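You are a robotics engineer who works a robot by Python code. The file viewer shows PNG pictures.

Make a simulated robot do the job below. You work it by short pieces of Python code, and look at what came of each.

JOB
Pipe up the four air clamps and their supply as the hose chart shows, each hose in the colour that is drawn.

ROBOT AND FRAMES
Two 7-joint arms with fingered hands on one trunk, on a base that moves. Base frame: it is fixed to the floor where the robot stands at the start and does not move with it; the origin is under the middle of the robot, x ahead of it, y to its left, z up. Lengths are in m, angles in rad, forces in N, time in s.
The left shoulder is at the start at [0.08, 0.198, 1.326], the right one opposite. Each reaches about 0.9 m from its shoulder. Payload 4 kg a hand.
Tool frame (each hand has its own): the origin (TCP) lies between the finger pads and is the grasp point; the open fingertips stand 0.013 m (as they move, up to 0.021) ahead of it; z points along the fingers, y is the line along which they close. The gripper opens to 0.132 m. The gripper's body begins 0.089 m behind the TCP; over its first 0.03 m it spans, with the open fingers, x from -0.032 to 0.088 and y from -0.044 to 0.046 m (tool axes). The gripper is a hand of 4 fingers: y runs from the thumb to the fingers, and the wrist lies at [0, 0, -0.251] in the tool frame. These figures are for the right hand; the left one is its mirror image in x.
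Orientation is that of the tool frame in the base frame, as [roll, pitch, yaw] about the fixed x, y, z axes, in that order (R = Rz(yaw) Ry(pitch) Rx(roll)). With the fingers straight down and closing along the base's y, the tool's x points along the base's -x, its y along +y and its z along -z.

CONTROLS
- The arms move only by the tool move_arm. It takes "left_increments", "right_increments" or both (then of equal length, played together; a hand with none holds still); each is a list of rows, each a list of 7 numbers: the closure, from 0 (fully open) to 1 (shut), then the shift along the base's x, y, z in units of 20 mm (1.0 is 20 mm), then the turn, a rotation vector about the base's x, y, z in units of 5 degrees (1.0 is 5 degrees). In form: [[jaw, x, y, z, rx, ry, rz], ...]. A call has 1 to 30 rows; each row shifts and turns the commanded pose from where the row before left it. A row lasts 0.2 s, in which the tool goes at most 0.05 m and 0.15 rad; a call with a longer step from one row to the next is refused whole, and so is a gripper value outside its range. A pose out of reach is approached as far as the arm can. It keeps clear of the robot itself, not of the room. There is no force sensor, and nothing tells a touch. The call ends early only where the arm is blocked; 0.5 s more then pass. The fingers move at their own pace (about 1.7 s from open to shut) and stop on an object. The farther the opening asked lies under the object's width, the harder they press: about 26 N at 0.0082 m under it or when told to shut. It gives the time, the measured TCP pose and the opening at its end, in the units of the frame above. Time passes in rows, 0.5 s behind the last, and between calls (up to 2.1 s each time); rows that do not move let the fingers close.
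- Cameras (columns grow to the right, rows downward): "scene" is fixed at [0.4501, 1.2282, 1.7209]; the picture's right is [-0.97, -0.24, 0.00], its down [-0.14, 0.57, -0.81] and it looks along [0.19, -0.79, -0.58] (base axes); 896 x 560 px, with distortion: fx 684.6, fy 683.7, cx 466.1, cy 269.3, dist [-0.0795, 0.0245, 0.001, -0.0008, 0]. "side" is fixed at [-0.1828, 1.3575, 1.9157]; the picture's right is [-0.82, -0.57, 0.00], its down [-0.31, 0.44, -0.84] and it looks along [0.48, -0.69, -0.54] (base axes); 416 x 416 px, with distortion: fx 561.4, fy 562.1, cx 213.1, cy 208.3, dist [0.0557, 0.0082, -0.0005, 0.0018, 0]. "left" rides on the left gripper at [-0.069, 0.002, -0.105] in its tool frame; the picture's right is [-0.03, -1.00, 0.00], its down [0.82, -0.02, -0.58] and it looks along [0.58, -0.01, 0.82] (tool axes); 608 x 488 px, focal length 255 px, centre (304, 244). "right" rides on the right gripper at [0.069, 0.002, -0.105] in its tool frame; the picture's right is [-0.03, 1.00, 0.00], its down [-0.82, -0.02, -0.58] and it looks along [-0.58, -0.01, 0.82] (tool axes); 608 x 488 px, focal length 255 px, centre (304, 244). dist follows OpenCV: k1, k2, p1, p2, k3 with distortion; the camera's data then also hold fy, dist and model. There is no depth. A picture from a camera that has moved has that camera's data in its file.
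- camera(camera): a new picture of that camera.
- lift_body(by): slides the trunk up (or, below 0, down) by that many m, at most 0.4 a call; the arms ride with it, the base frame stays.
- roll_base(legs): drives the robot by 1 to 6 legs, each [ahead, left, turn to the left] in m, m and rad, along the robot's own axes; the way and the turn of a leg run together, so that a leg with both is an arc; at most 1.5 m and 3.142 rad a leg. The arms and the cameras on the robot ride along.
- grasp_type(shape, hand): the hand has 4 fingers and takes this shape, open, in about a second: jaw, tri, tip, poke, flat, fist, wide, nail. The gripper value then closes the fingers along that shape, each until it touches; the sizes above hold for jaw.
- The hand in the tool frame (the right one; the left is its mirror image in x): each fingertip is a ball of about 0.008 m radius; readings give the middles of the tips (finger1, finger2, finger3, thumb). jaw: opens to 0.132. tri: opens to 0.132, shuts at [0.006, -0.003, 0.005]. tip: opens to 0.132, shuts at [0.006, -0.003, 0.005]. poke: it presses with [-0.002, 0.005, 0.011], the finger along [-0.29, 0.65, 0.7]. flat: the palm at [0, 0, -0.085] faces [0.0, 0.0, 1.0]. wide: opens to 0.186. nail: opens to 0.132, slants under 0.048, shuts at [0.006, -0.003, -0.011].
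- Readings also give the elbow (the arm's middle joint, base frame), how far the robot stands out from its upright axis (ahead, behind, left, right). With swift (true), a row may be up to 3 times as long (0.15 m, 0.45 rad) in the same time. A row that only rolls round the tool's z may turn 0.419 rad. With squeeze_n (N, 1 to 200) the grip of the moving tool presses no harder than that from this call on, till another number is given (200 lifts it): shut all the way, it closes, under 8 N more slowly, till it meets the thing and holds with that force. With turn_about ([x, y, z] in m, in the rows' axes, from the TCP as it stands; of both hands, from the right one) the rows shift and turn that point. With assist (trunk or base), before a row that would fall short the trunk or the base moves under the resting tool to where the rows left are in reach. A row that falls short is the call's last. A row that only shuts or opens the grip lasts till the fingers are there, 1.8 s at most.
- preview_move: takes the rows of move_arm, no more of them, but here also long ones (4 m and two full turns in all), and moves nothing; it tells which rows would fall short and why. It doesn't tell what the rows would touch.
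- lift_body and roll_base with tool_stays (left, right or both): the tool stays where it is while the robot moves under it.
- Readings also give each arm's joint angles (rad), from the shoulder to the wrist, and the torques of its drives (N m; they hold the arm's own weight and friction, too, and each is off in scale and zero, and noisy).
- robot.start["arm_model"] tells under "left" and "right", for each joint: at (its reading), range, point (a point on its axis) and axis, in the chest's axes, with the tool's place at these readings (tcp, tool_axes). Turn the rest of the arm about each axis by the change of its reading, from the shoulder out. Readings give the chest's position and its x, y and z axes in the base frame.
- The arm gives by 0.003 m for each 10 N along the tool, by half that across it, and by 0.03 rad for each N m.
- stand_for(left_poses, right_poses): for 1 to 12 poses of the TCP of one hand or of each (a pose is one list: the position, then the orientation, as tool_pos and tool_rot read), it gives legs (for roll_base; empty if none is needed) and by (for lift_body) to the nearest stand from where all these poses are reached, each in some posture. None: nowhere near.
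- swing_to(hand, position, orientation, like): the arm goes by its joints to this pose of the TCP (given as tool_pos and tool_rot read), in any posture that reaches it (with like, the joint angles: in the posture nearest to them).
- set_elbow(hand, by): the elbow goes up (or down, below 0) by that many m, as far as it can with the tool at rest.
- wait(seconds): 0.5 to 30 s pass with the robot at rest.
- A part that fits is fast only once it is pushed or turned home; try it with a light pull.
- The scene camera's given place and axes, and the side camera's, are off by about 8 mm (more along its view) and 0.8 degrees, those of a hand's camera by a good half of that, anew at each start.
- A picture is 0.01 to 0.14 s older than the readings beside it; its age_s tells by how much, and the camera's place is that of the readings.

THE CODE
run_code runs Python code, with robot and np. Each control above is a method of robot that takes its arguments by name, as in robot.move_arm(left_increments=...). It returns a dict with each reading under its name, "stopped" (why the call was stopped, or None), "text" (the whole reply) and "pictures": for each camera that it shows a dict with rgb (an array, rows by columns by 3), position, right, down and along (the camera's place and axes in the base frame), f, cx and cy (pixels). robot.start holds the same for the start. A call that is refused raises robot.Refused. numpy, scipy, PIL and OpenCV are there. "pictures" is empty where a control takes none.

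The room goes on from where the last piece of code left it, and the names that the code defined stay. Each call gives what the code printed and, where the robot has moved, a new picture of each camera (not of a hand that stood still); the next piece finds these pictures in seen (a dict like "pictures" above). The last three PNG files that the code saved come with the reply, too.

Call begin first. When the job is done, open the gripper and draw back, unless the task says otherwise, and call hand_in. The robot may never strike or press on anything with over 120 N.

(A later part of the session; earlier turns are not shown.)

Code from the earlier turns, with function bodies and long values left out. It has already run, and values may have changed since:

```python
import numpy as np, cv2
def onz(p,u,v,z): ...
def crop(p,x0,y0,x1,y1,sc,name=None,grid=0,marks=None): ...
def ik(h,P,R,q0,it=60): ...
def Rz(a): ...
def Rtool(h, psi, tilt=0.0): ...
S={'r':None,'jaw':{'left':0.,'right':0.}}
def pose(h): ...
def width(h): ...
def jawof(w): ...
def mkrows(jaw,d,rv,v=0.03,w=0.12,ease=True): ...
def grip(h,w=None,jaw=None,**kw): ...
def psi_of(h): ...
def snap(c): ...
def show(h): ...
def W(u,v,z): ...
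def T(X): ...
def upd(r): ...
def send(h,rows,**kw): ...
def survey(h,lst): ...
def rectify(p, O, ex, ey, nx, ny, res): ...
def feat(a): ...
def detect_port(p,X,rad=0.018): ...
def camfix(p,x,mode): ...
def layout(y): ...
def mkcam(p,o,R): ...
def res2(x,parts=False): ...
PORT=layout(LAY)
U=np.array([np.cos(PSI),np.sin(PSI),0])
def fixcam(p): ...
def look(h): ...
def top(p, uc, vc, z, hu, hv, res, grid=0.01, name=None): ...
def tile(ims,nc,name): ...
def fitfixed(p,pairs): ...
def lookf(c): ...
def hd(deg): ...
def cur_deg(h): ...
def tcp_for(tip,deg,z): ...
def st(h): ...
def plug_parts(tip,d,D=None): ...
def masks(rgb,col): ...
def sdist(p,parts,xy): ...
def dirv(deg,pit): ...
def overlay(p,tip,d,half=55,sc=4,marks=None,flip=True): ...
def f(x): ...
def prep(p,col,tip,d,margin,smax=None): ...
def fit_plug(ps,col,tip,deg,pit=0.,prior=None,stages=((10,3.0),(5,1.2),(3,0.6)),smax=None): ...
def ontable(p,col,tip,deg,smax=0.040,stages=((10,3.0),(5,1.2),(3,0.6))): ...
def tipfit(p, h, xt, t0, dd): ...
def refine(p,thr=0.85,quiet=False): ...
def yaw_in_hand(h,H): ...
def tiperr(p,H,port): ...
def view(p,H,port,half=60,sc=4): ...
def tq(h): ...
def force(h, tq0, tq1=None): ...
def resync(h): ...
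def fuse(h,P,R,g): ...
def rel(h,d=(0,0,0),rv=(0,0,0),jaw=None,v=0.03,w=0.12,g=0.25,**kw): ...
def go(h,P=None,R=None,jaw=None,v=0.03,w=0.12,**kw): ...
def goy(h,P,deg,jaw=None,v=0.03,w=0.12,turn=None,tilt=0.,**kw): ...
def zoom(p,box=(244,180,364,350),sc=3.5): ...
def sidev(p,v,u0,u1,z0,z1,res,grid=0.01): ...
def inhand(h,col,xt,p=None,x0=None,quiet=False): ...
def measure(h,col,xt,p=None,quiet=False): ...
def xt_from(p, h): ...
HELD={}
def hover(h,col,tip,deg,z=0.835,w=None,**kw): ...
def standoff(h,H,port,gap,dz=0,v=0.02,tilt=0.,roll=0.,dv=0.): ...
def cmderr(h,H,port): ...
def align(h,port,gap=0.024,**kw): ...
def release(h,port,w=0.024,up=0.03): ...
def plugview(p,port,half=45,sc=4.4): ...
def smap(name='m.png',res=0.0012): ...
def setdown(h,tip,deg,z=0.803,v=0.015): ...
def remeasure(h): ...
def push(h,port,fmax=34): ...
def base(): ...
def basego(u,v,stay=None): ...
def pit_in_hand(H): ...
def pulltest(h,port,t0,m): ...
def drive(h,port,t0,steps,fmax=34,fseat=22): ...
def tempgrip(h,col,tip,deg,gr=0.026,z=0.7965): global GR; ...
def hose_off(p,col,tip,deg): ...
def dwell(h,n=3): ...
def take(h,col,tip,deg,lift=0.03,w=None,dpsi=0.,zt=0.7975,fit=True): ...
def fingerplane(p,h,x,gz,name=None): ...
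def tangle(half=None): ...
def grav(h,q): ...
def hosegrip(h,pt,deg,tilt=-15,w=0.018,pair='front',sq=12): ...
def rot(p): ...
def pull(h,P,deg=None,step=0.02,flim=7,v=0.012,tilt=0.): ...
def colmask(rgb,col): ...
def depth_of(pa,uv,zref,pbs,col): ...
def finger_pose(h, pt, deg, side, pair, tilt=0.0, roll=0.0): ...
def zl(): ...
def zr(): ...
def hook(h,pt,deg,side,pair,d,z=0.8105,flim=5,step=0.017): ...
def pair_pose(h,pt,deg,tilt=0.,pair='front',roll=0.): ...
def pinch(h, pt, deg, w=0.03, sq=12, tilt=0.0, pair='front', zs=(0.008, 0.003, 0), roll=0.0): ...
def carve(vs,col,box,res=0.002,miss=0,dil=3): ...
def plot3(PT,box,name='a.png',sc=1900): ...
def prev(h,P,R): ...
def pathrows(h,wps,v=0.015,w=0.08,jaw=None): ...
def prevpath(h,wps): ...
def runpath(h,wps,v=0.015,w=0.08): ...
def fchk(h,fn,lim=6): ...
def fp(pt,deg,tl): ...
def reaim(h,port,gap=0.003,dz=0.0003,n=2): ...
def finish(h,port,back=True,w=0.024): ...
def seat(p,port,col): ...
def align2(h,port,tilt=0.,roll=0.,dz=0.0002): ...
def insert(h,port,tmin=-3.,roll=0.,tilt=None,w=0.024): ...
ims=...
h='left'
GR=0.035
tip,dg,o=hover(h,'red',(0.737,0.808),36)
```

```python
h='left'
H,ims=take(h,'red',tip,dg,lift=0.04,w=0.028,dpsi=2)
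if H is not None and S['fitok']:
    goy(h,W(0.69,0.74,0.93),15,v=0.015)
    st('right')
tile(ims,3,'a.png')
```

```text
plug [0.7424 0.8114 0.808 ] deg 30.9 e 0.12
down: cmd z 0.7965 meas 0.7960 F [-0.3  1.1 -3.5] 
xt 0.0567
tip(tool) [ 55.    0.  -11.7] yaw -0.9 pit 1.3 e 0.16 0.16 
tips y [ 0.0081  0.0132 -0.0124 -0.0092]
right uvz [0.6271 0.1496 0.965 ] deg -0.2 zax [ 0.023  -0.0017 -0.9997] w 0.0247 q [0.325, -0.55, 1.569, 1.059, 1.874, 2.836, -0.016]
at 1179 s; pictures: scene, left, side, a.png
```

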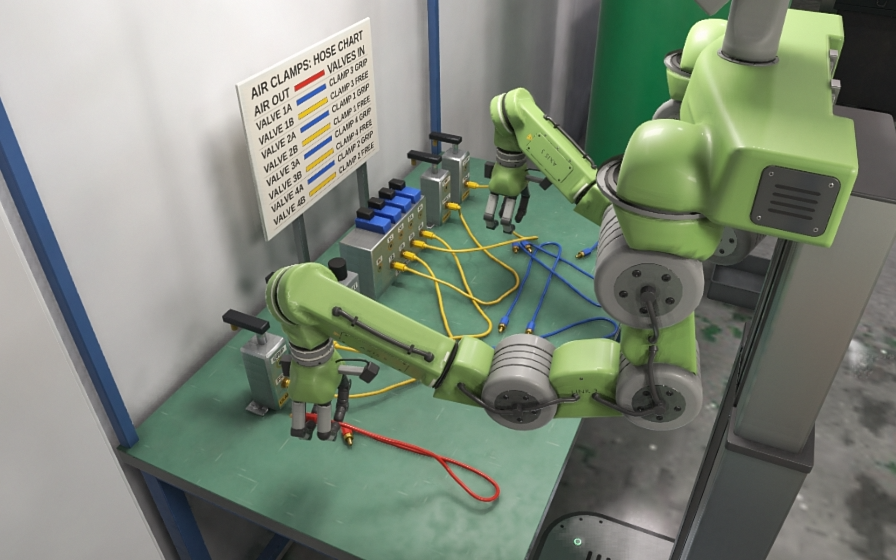

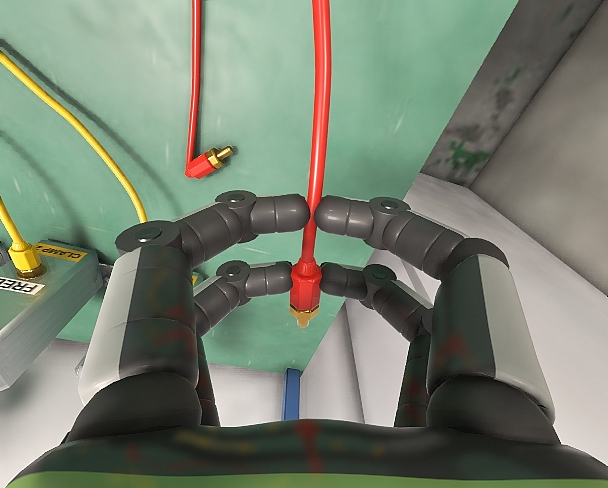

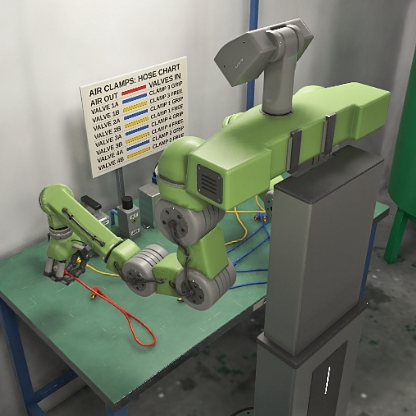

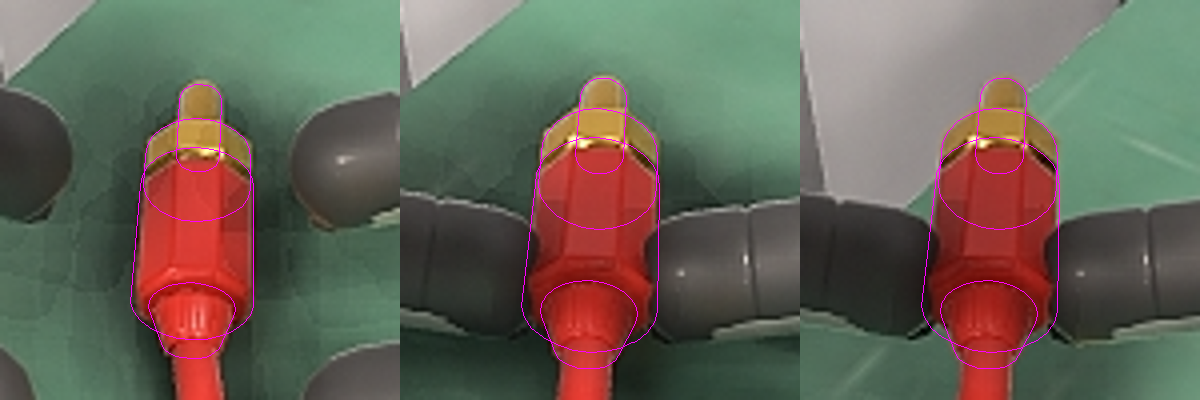

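```python
h='left'
basego(0.22,0.20); ims=[crop(lookf('scene'),200,200,640,540,1.4)]
goy(h,W(0.69,0.30,0.93),0,v=0.015)
goy(h,W(0.70,0.284,0.872),0,v=0.015); dwell(h,2); st(h); ims.append(crop(lookf('scene'),200,200,640,540,1.4))
o,p=remeasure(h); print(S['fitok']); tile(ims+[o],3,'a.png')
```

```text
base [0.219 0.202 0.007] chest z 1.3001
left uvz [0.6993 0.2855 0.8702] deg -0.0 zax [ 0.003  -0.0036 -1.    ] w 0.0055 q [-0.291, -0.197, 1.026, 1.08, 2.196, 2.454, 0.906]
tip(tool) [ 55.    0.1 -12.2] yaw -1.2 pit 2.2 e 0.17 0.08 
tips y [ 0.0071  0.0132 -0.0125 -0.0092]
True
at 1188 s; pictures: scene, right, left, side, a.png
```

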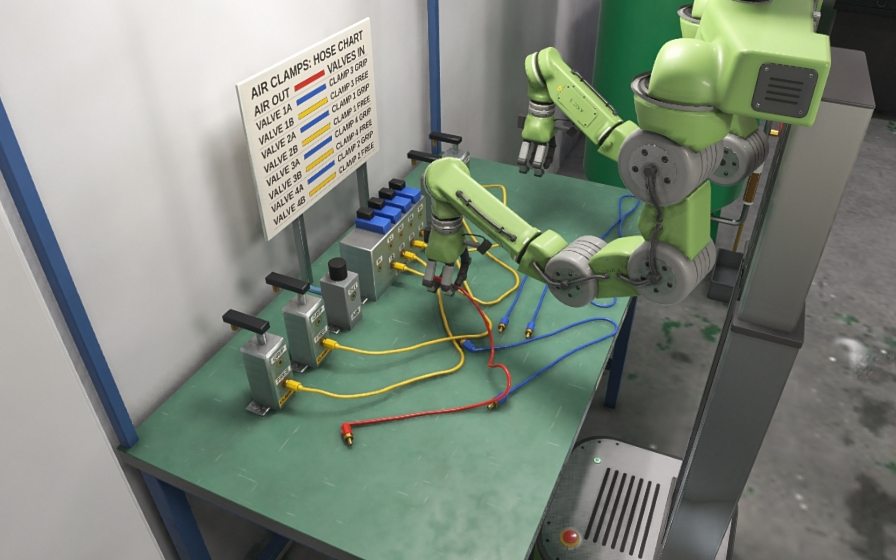

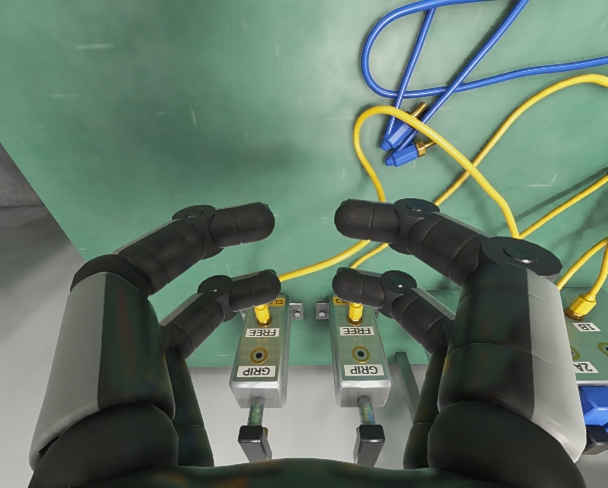

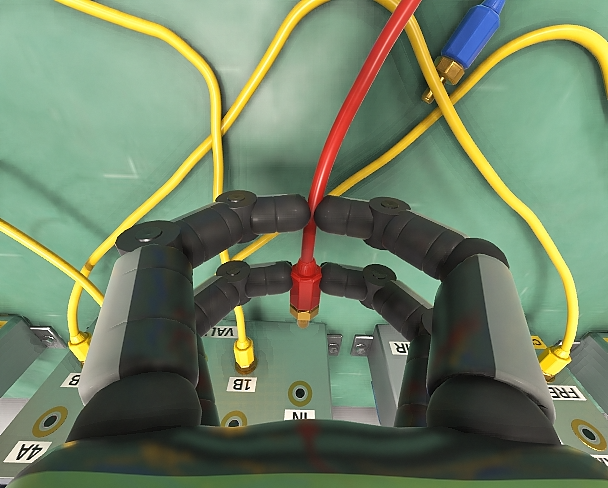

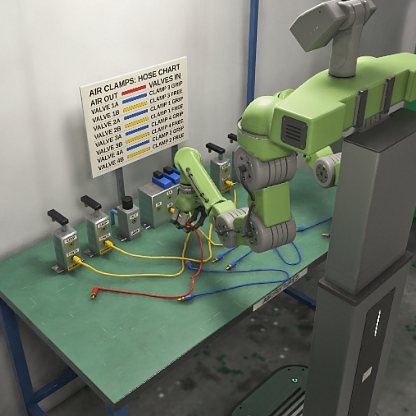

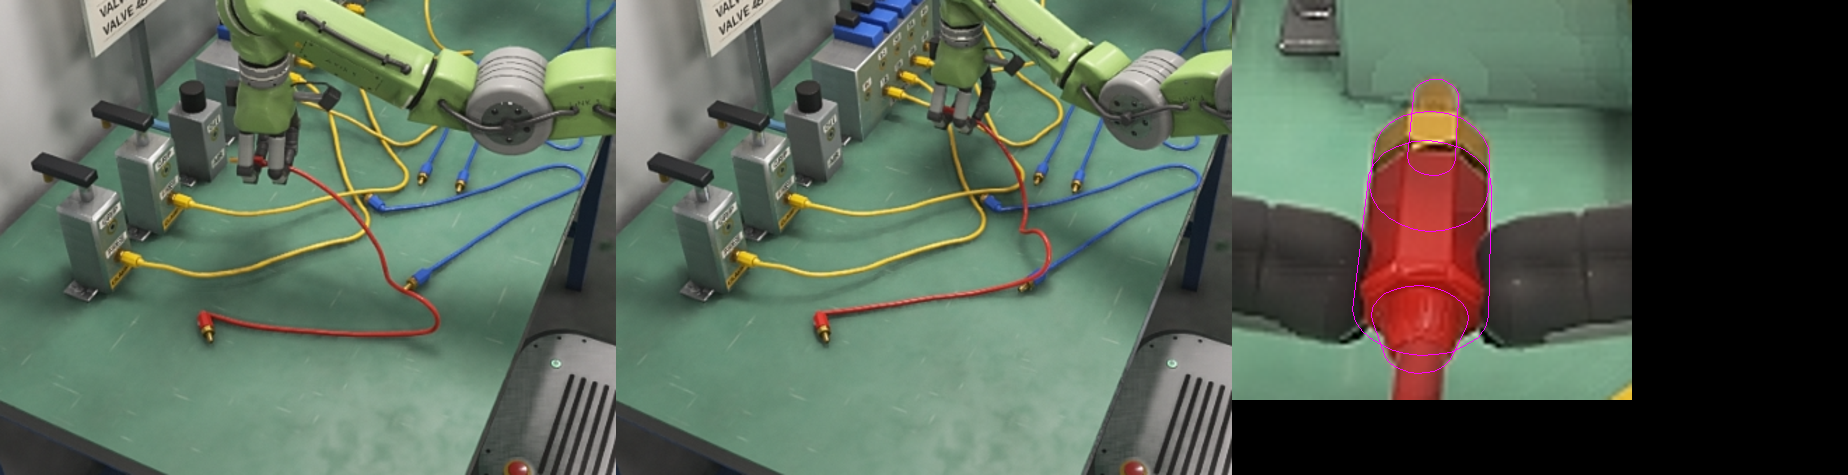

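```python
ok,ims=insert('left','IN',tmin=-1); tile(ims,4,'a.png'); smap()
```

```text
err [-22.1  -0.    0.8]; err [-10.1  -0.8  -0.6]; err [-4.7 -0.4 -0.8]; 
2/1.2:0(1,1) 5/2.8:4(0,-0) 8/5.4:6(-1,-1) 11/7.3:10(-0,-1) 14/9.1:15(-0,-1) 16/12.2:14(-0,-0) 18/12.3:17(-1,-3) 20/12.5:20(-3,-2) 22/12.7:25(-2,-2)
pull: cmd 8.2 depth 12.7 F [-12.5   1.    4.6]
IN OK
at 1206 s; pictures: scene, left, side, a.png, m.png
```

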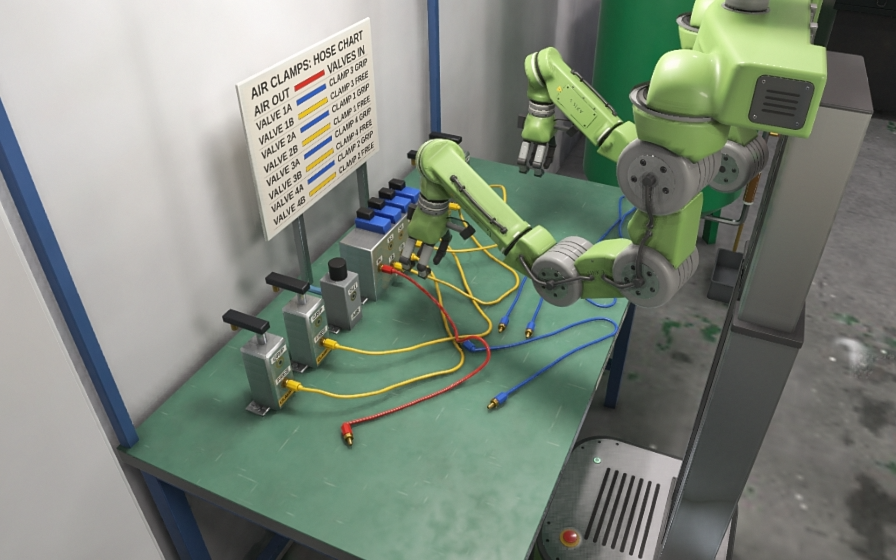

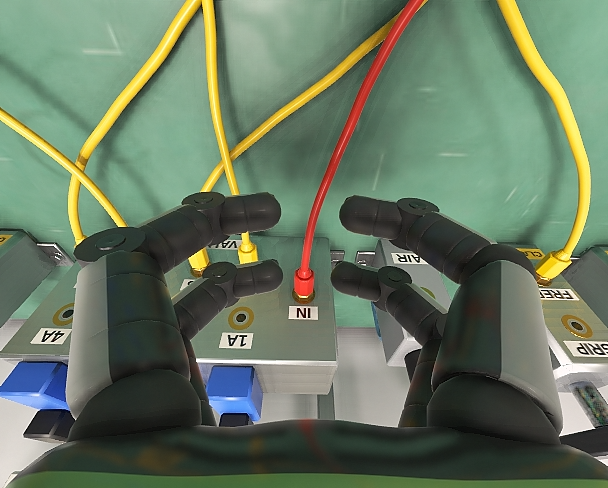

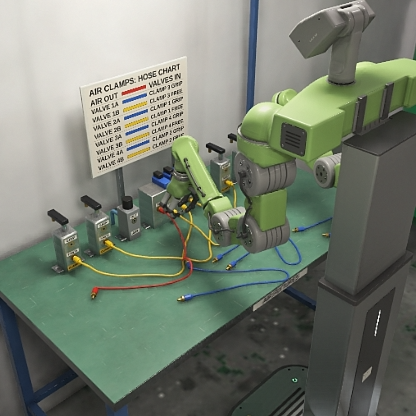

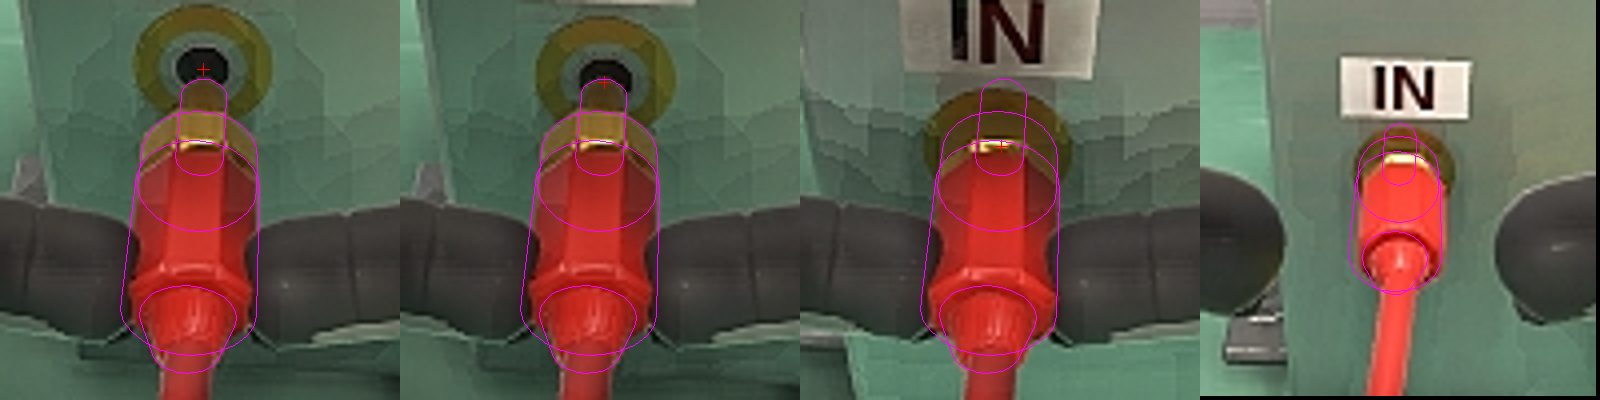

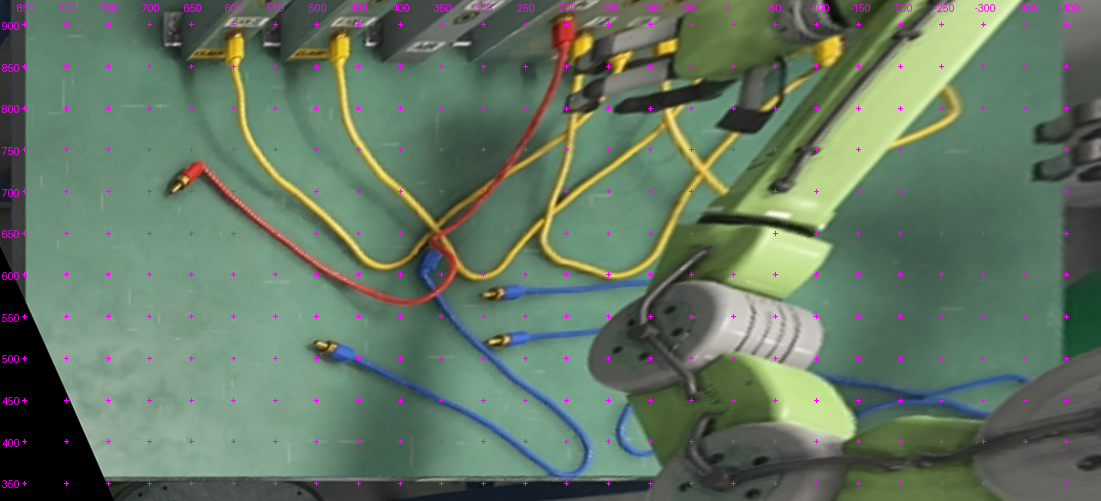

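```python
h='left'
goy(h,W(0.71,0.32,0.93),10)
basego(0.18,0.32)
tip,dg,o=hover(h,'red',(0.698,0.678),130,z=0.845); st(h)
ok,o2=tempgrip(h,'red',tip,dg); ims=[o,o2]
if ok:
    g0=GR; GR=0.026; setdown(h,(0.752,0.690),48); GR=g0
    ims.append(rot(look(h)))
tile(ims,3,'a.png')
```

```text
base [0.181 0.318 0.012] chest z 1.301
plug [0.7013 0.6728 0.808 ] deg 134.6 e 0.10
left uvz [0.7316 0.636  0.8459] deg 130.0 zax [-0.0029 -0.0037 -1.    ] w 0.0254 q [0.241, 0.307, 0.372, 1.21, 2.217, 2.424, 2.663]
plug [0.7007 0.6734 0.808 ] deg 134.2 e 0.12
down cmd 0.7965 meas 0.7972 [-1.8  0.1  1.4]
tips y [ 0.0035  0.013  -0.0128 -0.0071]
at 1226 s; pictures: scene, right, left, side, a.png
```

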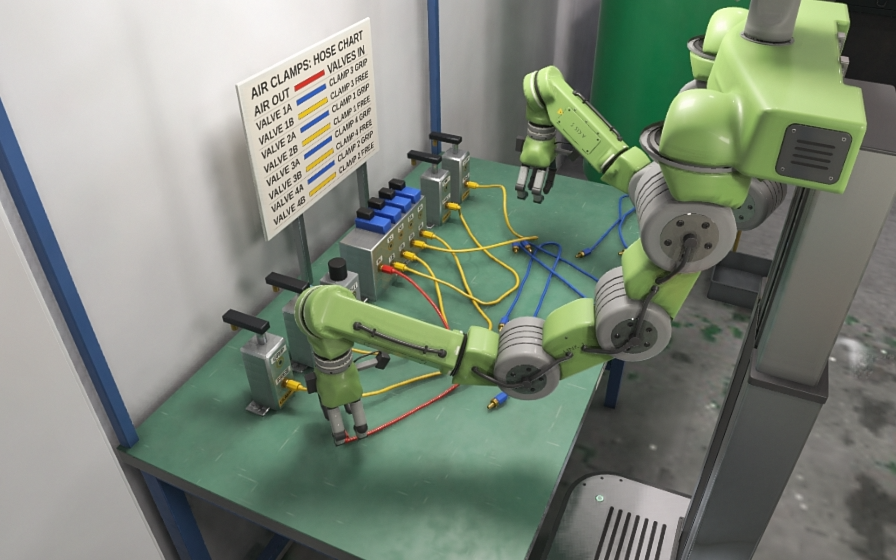

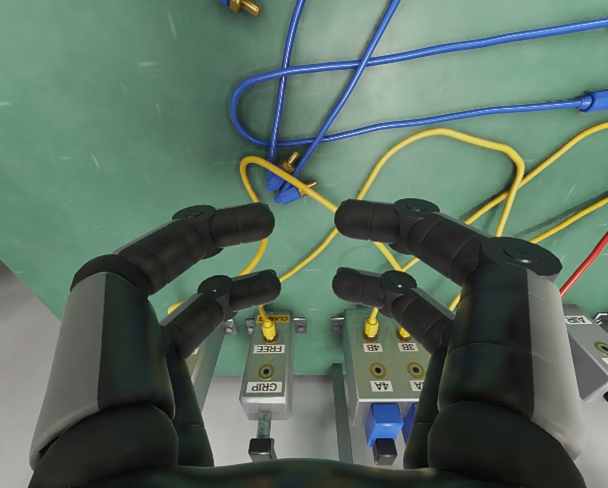

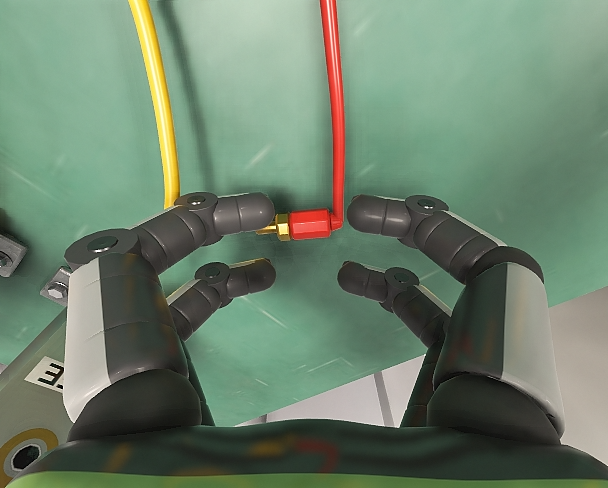

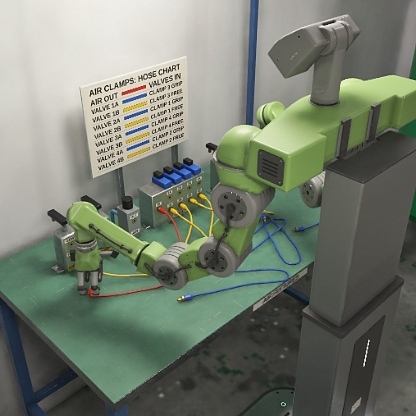

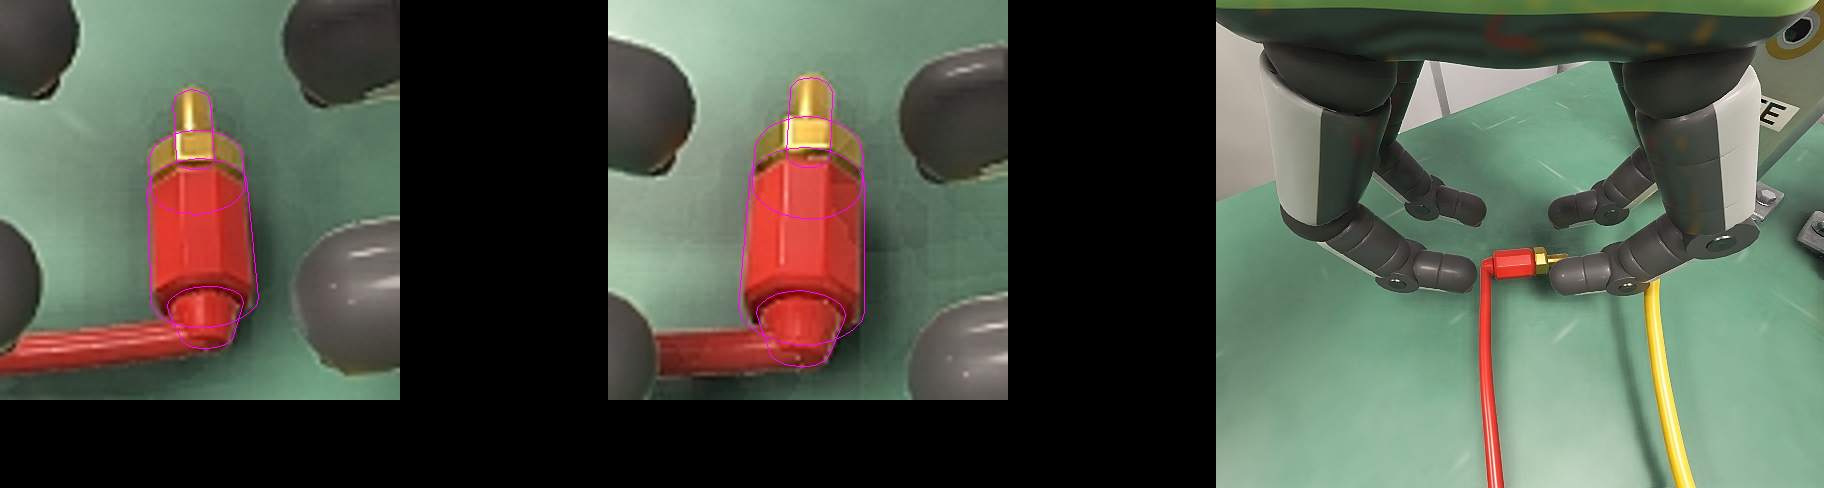

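```python
def turnplug(h,col,tip,deg,deg2,s=0.029,shift=(0,0)):
    tip,deg,o=hover(h,col,tip,deg,z=0.835)
    if S['e']>0.33 or S['short']: print('turnplug: not sure'); return None,[o]
    J=W(tip[0],tip[1],0.808)-hd(deg)*0.048
    pp=lambda dg,z,J=J: pair_pose(h,(*T(J+hd(dg)*(0.048-s))[:2],z),dg,-16,'front')
    go(h,*pp(deg,0.826),v=0.01); t0=tq(h)
    for zz in (0.814,0.8105,0.809):
        go(h,*pp(deg,zz),g=0); F=force(h,t0)
        if F[2]<-4: break
    grip(h,jaw=1.0,squeeze_n=6); dwell(h,2); y=np.array(S['r'][h+'_fingertips'])[:,1]; print('z',zz,F.round(1),'front gap %.4f'%(y[1]-y[2]))
    da=(deg2-deg+180)%360-180; n=int(np.ceil(abs(da)/20))
    for i in range(1,n+1): go(h,*pp(deg+da*i/n,zz+0.003,J+W(shift[0],shift[1],0)*i/n),v=0.01,w=0.1,g=0)
    J2=J+W(shift[0],shift[1],0); go(h,*pp(deg2,zz,J2),g=0); grip(h,0.03); rel(h,(0,0,0.025),v=0.012)
    return T(J2+hd(deg2)*0.048)[:2],[o,rot(look(h))]
h='left'; p=look(h)
a=T(onz(p,258,231,0.808)); b=T(onz(p,338,224,0.808)); c=T(onz(p,337,120,0.804)); print(a,b,c)
dg0=np.degrees(np.arctan2(*(a-b)[1::-1])); dgh=np.degrees(np.arctan2(*(b-c)[1::-1])); print(dg0,dgh)
rel(h,(0,0,0.015))
tip2,ims=turnplug(h,'red',a[:2],dg0,dgh); tile(ims,2,'a.png')
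```

```text
[0.7517 0.6476 0.808 ] [0.7126 0.6741 0.808 ] [0.6807 0.6299 0.804 ]
-34.17304402933001 54.176798440551906
plug [0.752  0.6451 0.808 ] deg -33.8 e 0.14
z 0.809 [ 1.1  0.9 -1.7] front gap 0.0267
at 1245 s; pictures: scene, left, side, a.png
```

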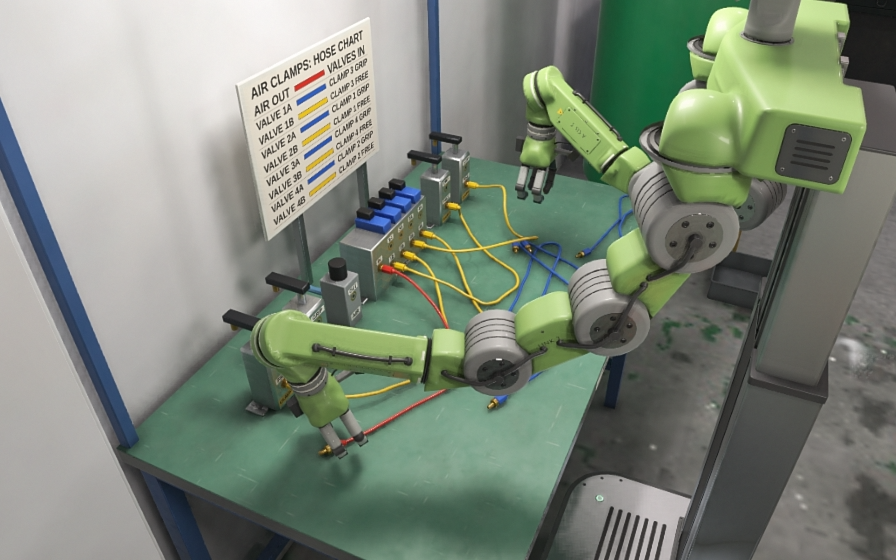

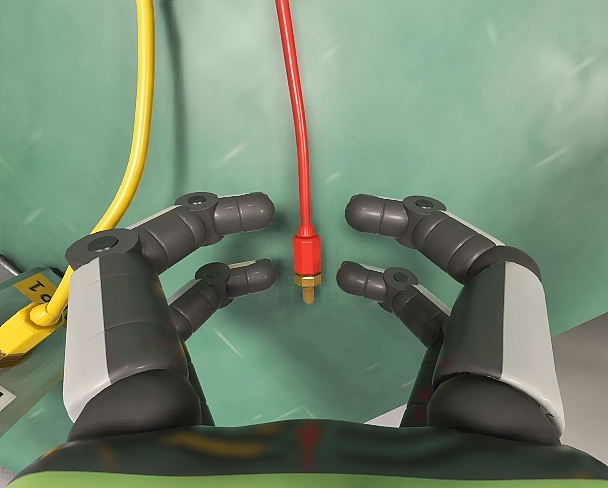

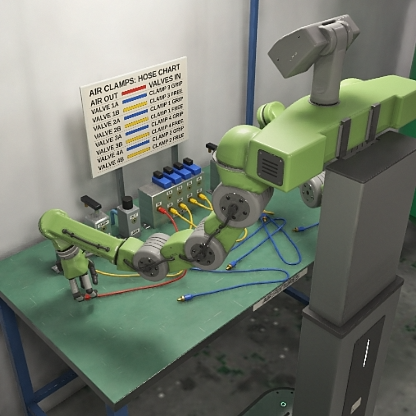

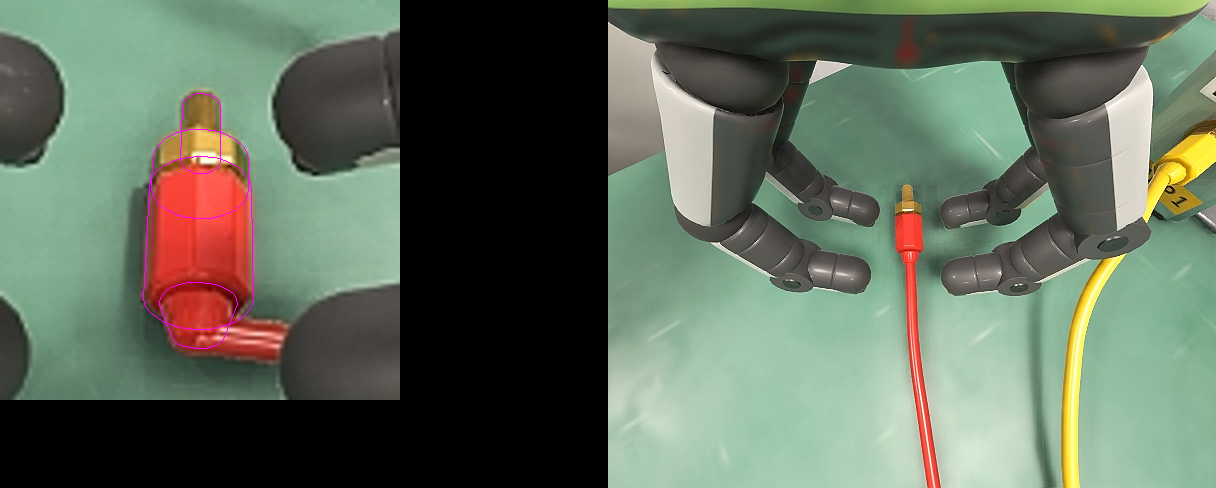

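```python
h='left'; GR=0.034
H,ims=take(h,'red',tip2,dgh,lift=0.04,w=0.028)
if H is not None and S['fitok']:
    goy(h,W(0.70,0.62,0.91),35,v=0.015)
    basego(0.22,0.22,stay='left')
    goy(h,W(0.71,0.42,0.91),5,v=0.015)
    goy(h,W(0.70,0.3915,0.872),0,v=0.015); dwell(h,2); st(h)
    o,p=remeasure(h); print(S['fitok']); ims.append(o)
tile(ims,4,'a.png')
```

```text
plug [0.737  0.7153 0.808 ] deg 57.8 e 0.12
down: cmd z 0.7965 meas 0.7975 F [ 2.3 -0.4 -3.1] 
xt 0.0561
tip(tool) [ 54.    0.  -12.3] yaw -1.7 pit 2.4 e 0.18 0.08 
tips y [ 0.0062  0.013  -0.0128 -0.0101]
base [0.22  0.222 0.014] chest z 1.3089
left uvz [0.699  0.3893 0.8725] deg 0.2 zax [-0.003   0.0006 -1.    ] w 0.0053 q [-0.082, -0.159, 0.841, 1.302, 2.054, 2.628, 0.559]
tip(tool) [ 54.   -0.  -11.7] yaw -1.4 pit 1.5 e 0.21 0.12 
tips y [ 0.0062  0.013  -0.0128 -0.0101]
True
at 1264 s; pictures: scene, right, left, side, a.png
```

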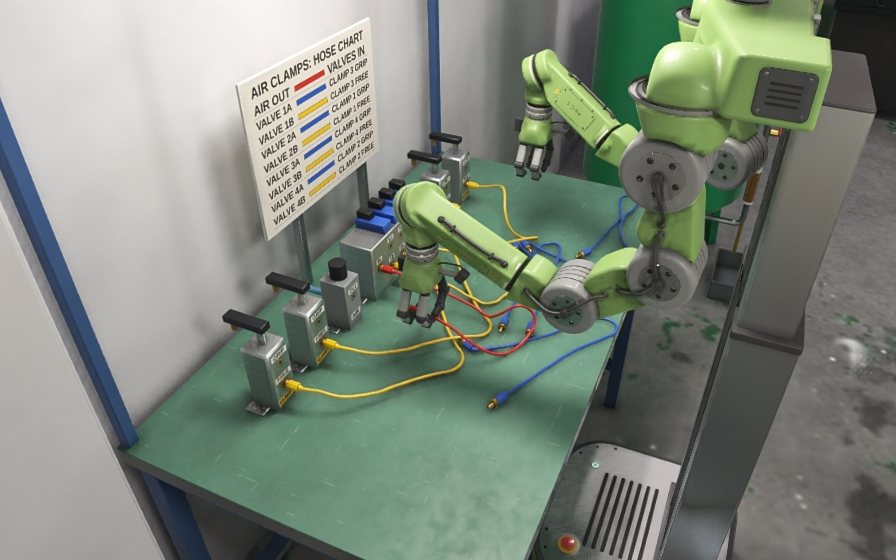

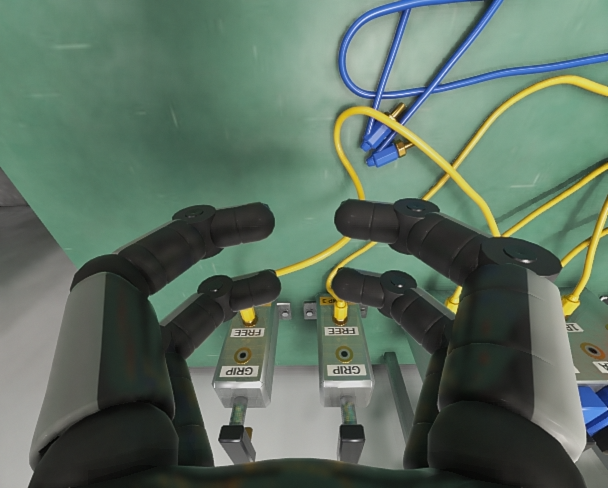

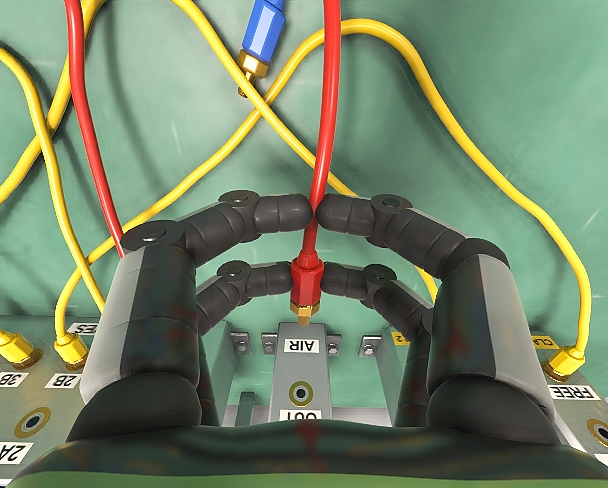

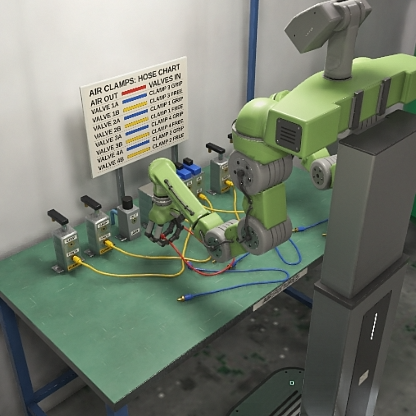

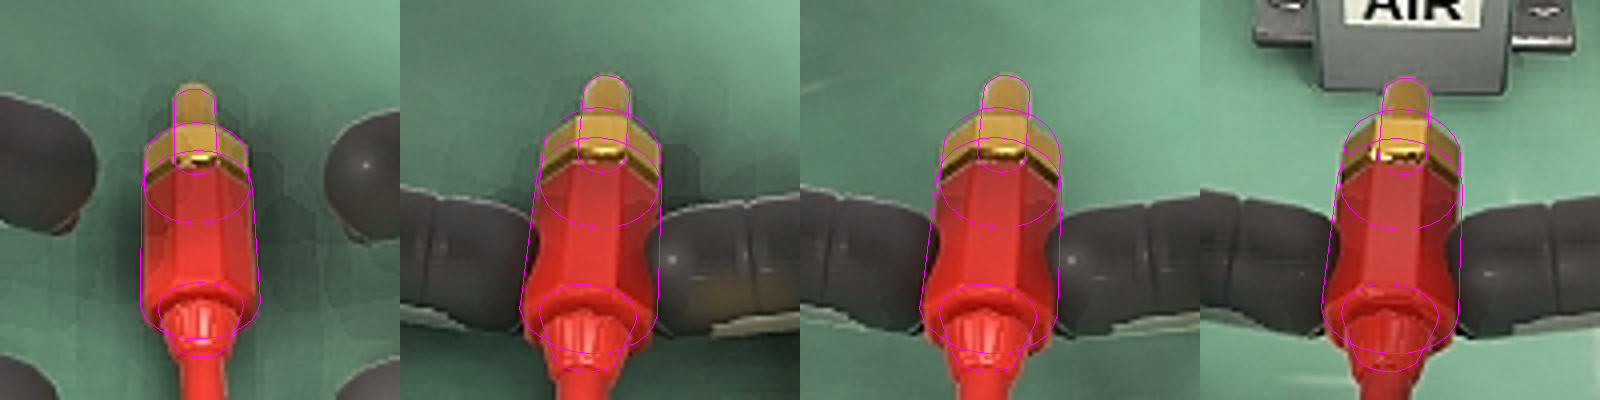

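```python
ok,ims=insert('left','OUT',tmin=1); tile(ims,4,'a.png')
if ok:
    goy('left',W(0.66,0.62,0.96),0); smap()
```

```text
err [-22.6  -0.5   0.4]; err [-9.5 -0.5 -0.9]; err [-5.4  0.1  0.4]; 
2/2.0:-1(0,1) 5/3.3:8(-1,-1) 8/4.2:14(-1,-0) 11/5.2:21(-0,1) 14/6.7:25(1,4) 16/12.4:18(1,0) SNAP 18/12.5:20(1,-2) 20/12.7:25(1,-1)
pull: cmd 8.2 depth 9.7 F [-5.4  1.   4.9]
OUT OK
at 1286 s; pictures: scene, left, side, a.png, m.png
```

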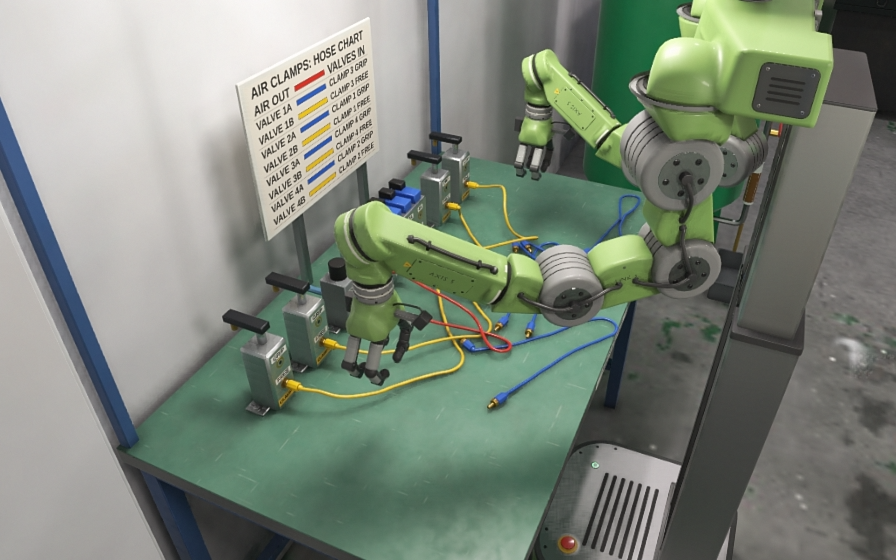

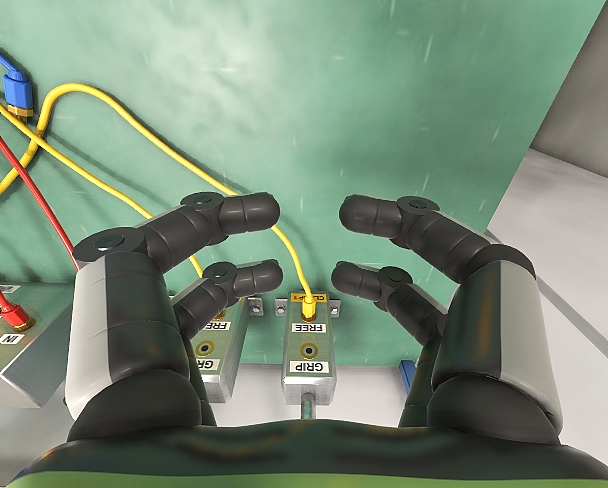

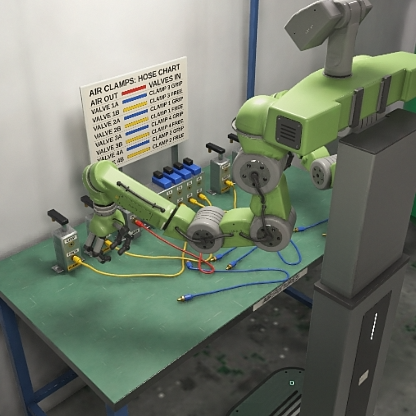

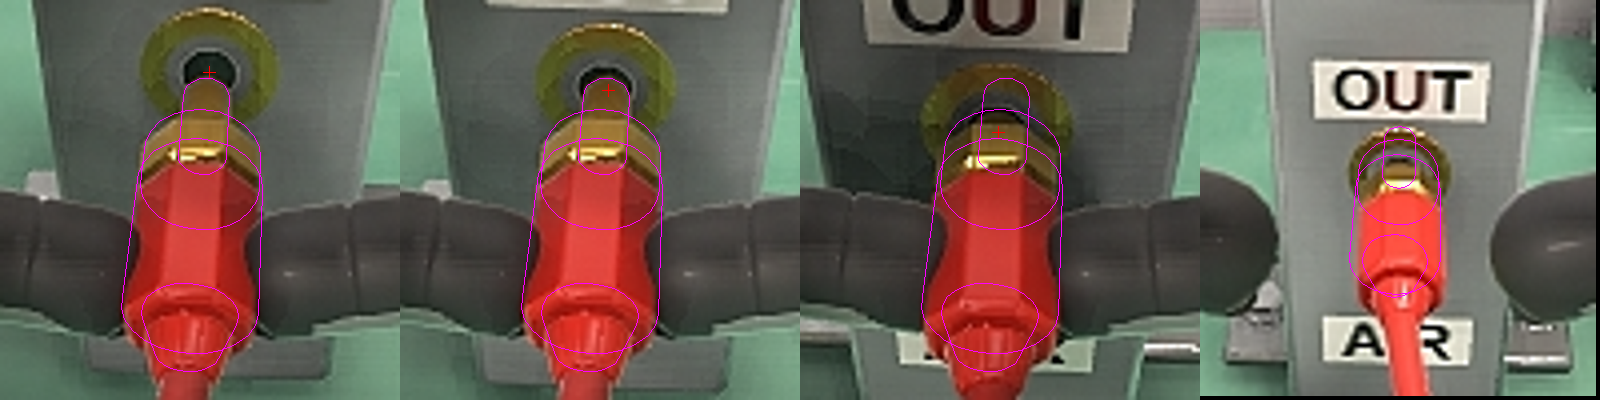

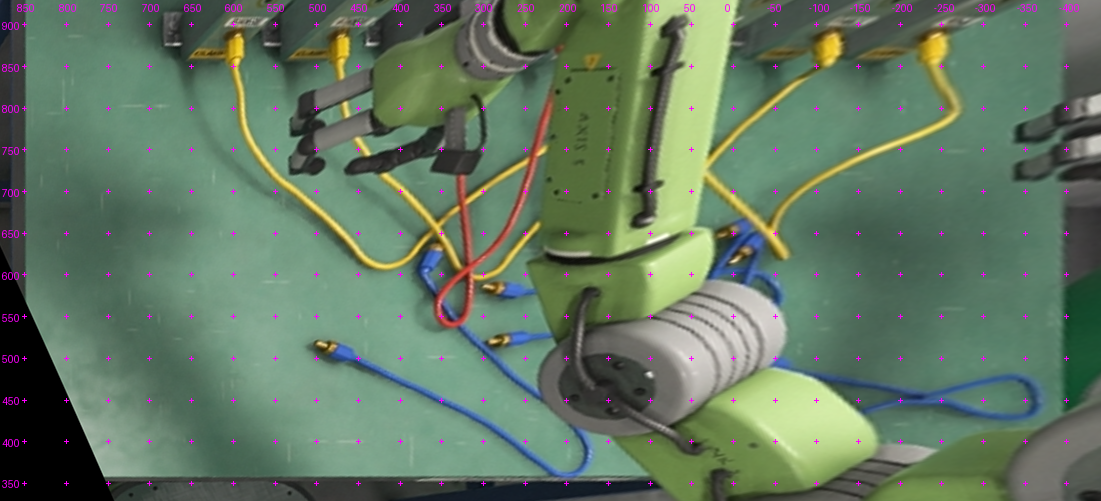

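```python
h='left'
goy(h,W(0.765,0.47,0.925),-50,tilt=5); dwell(h,2); p1=refine(look(h),thr=0.7)
goy(h,W(0.755,0.3915,0.915),0,tilt=5); dwell(h,2); p2=refine(look(h),thr=0.7)
t,dg,pit,e=fit_plug([p1,p2],'red',PORT['OUT']+U*0.009,0,0,stages=((6,1.5),(3,0.6)))
print(T(t-PORT['OUT'])*1000,dg,pit,e)
tile([overlay(p,t,dirv(dg,pit),45,6) for p in (p1,p2)]+[plugview(p1,'IN',45,6)],3,'a.png'); rot(p1).resize((1216,976)).save('b.png')
```

```text
ports [('1A', 0.82)] corr [-0.4 -0.1 -0.1  0.   0.2 -0.5]
ports [('2A', 0.89)] corr [ 0.2 -0.   0.3 -0.2 -0.2  0.1]
[7.0011 0.3116 3.9849] 2.6036681906474293 8.382799940431013 0.33559894448146865
at 1291 s; pictures: scene, left, side, a.png, b.png
```

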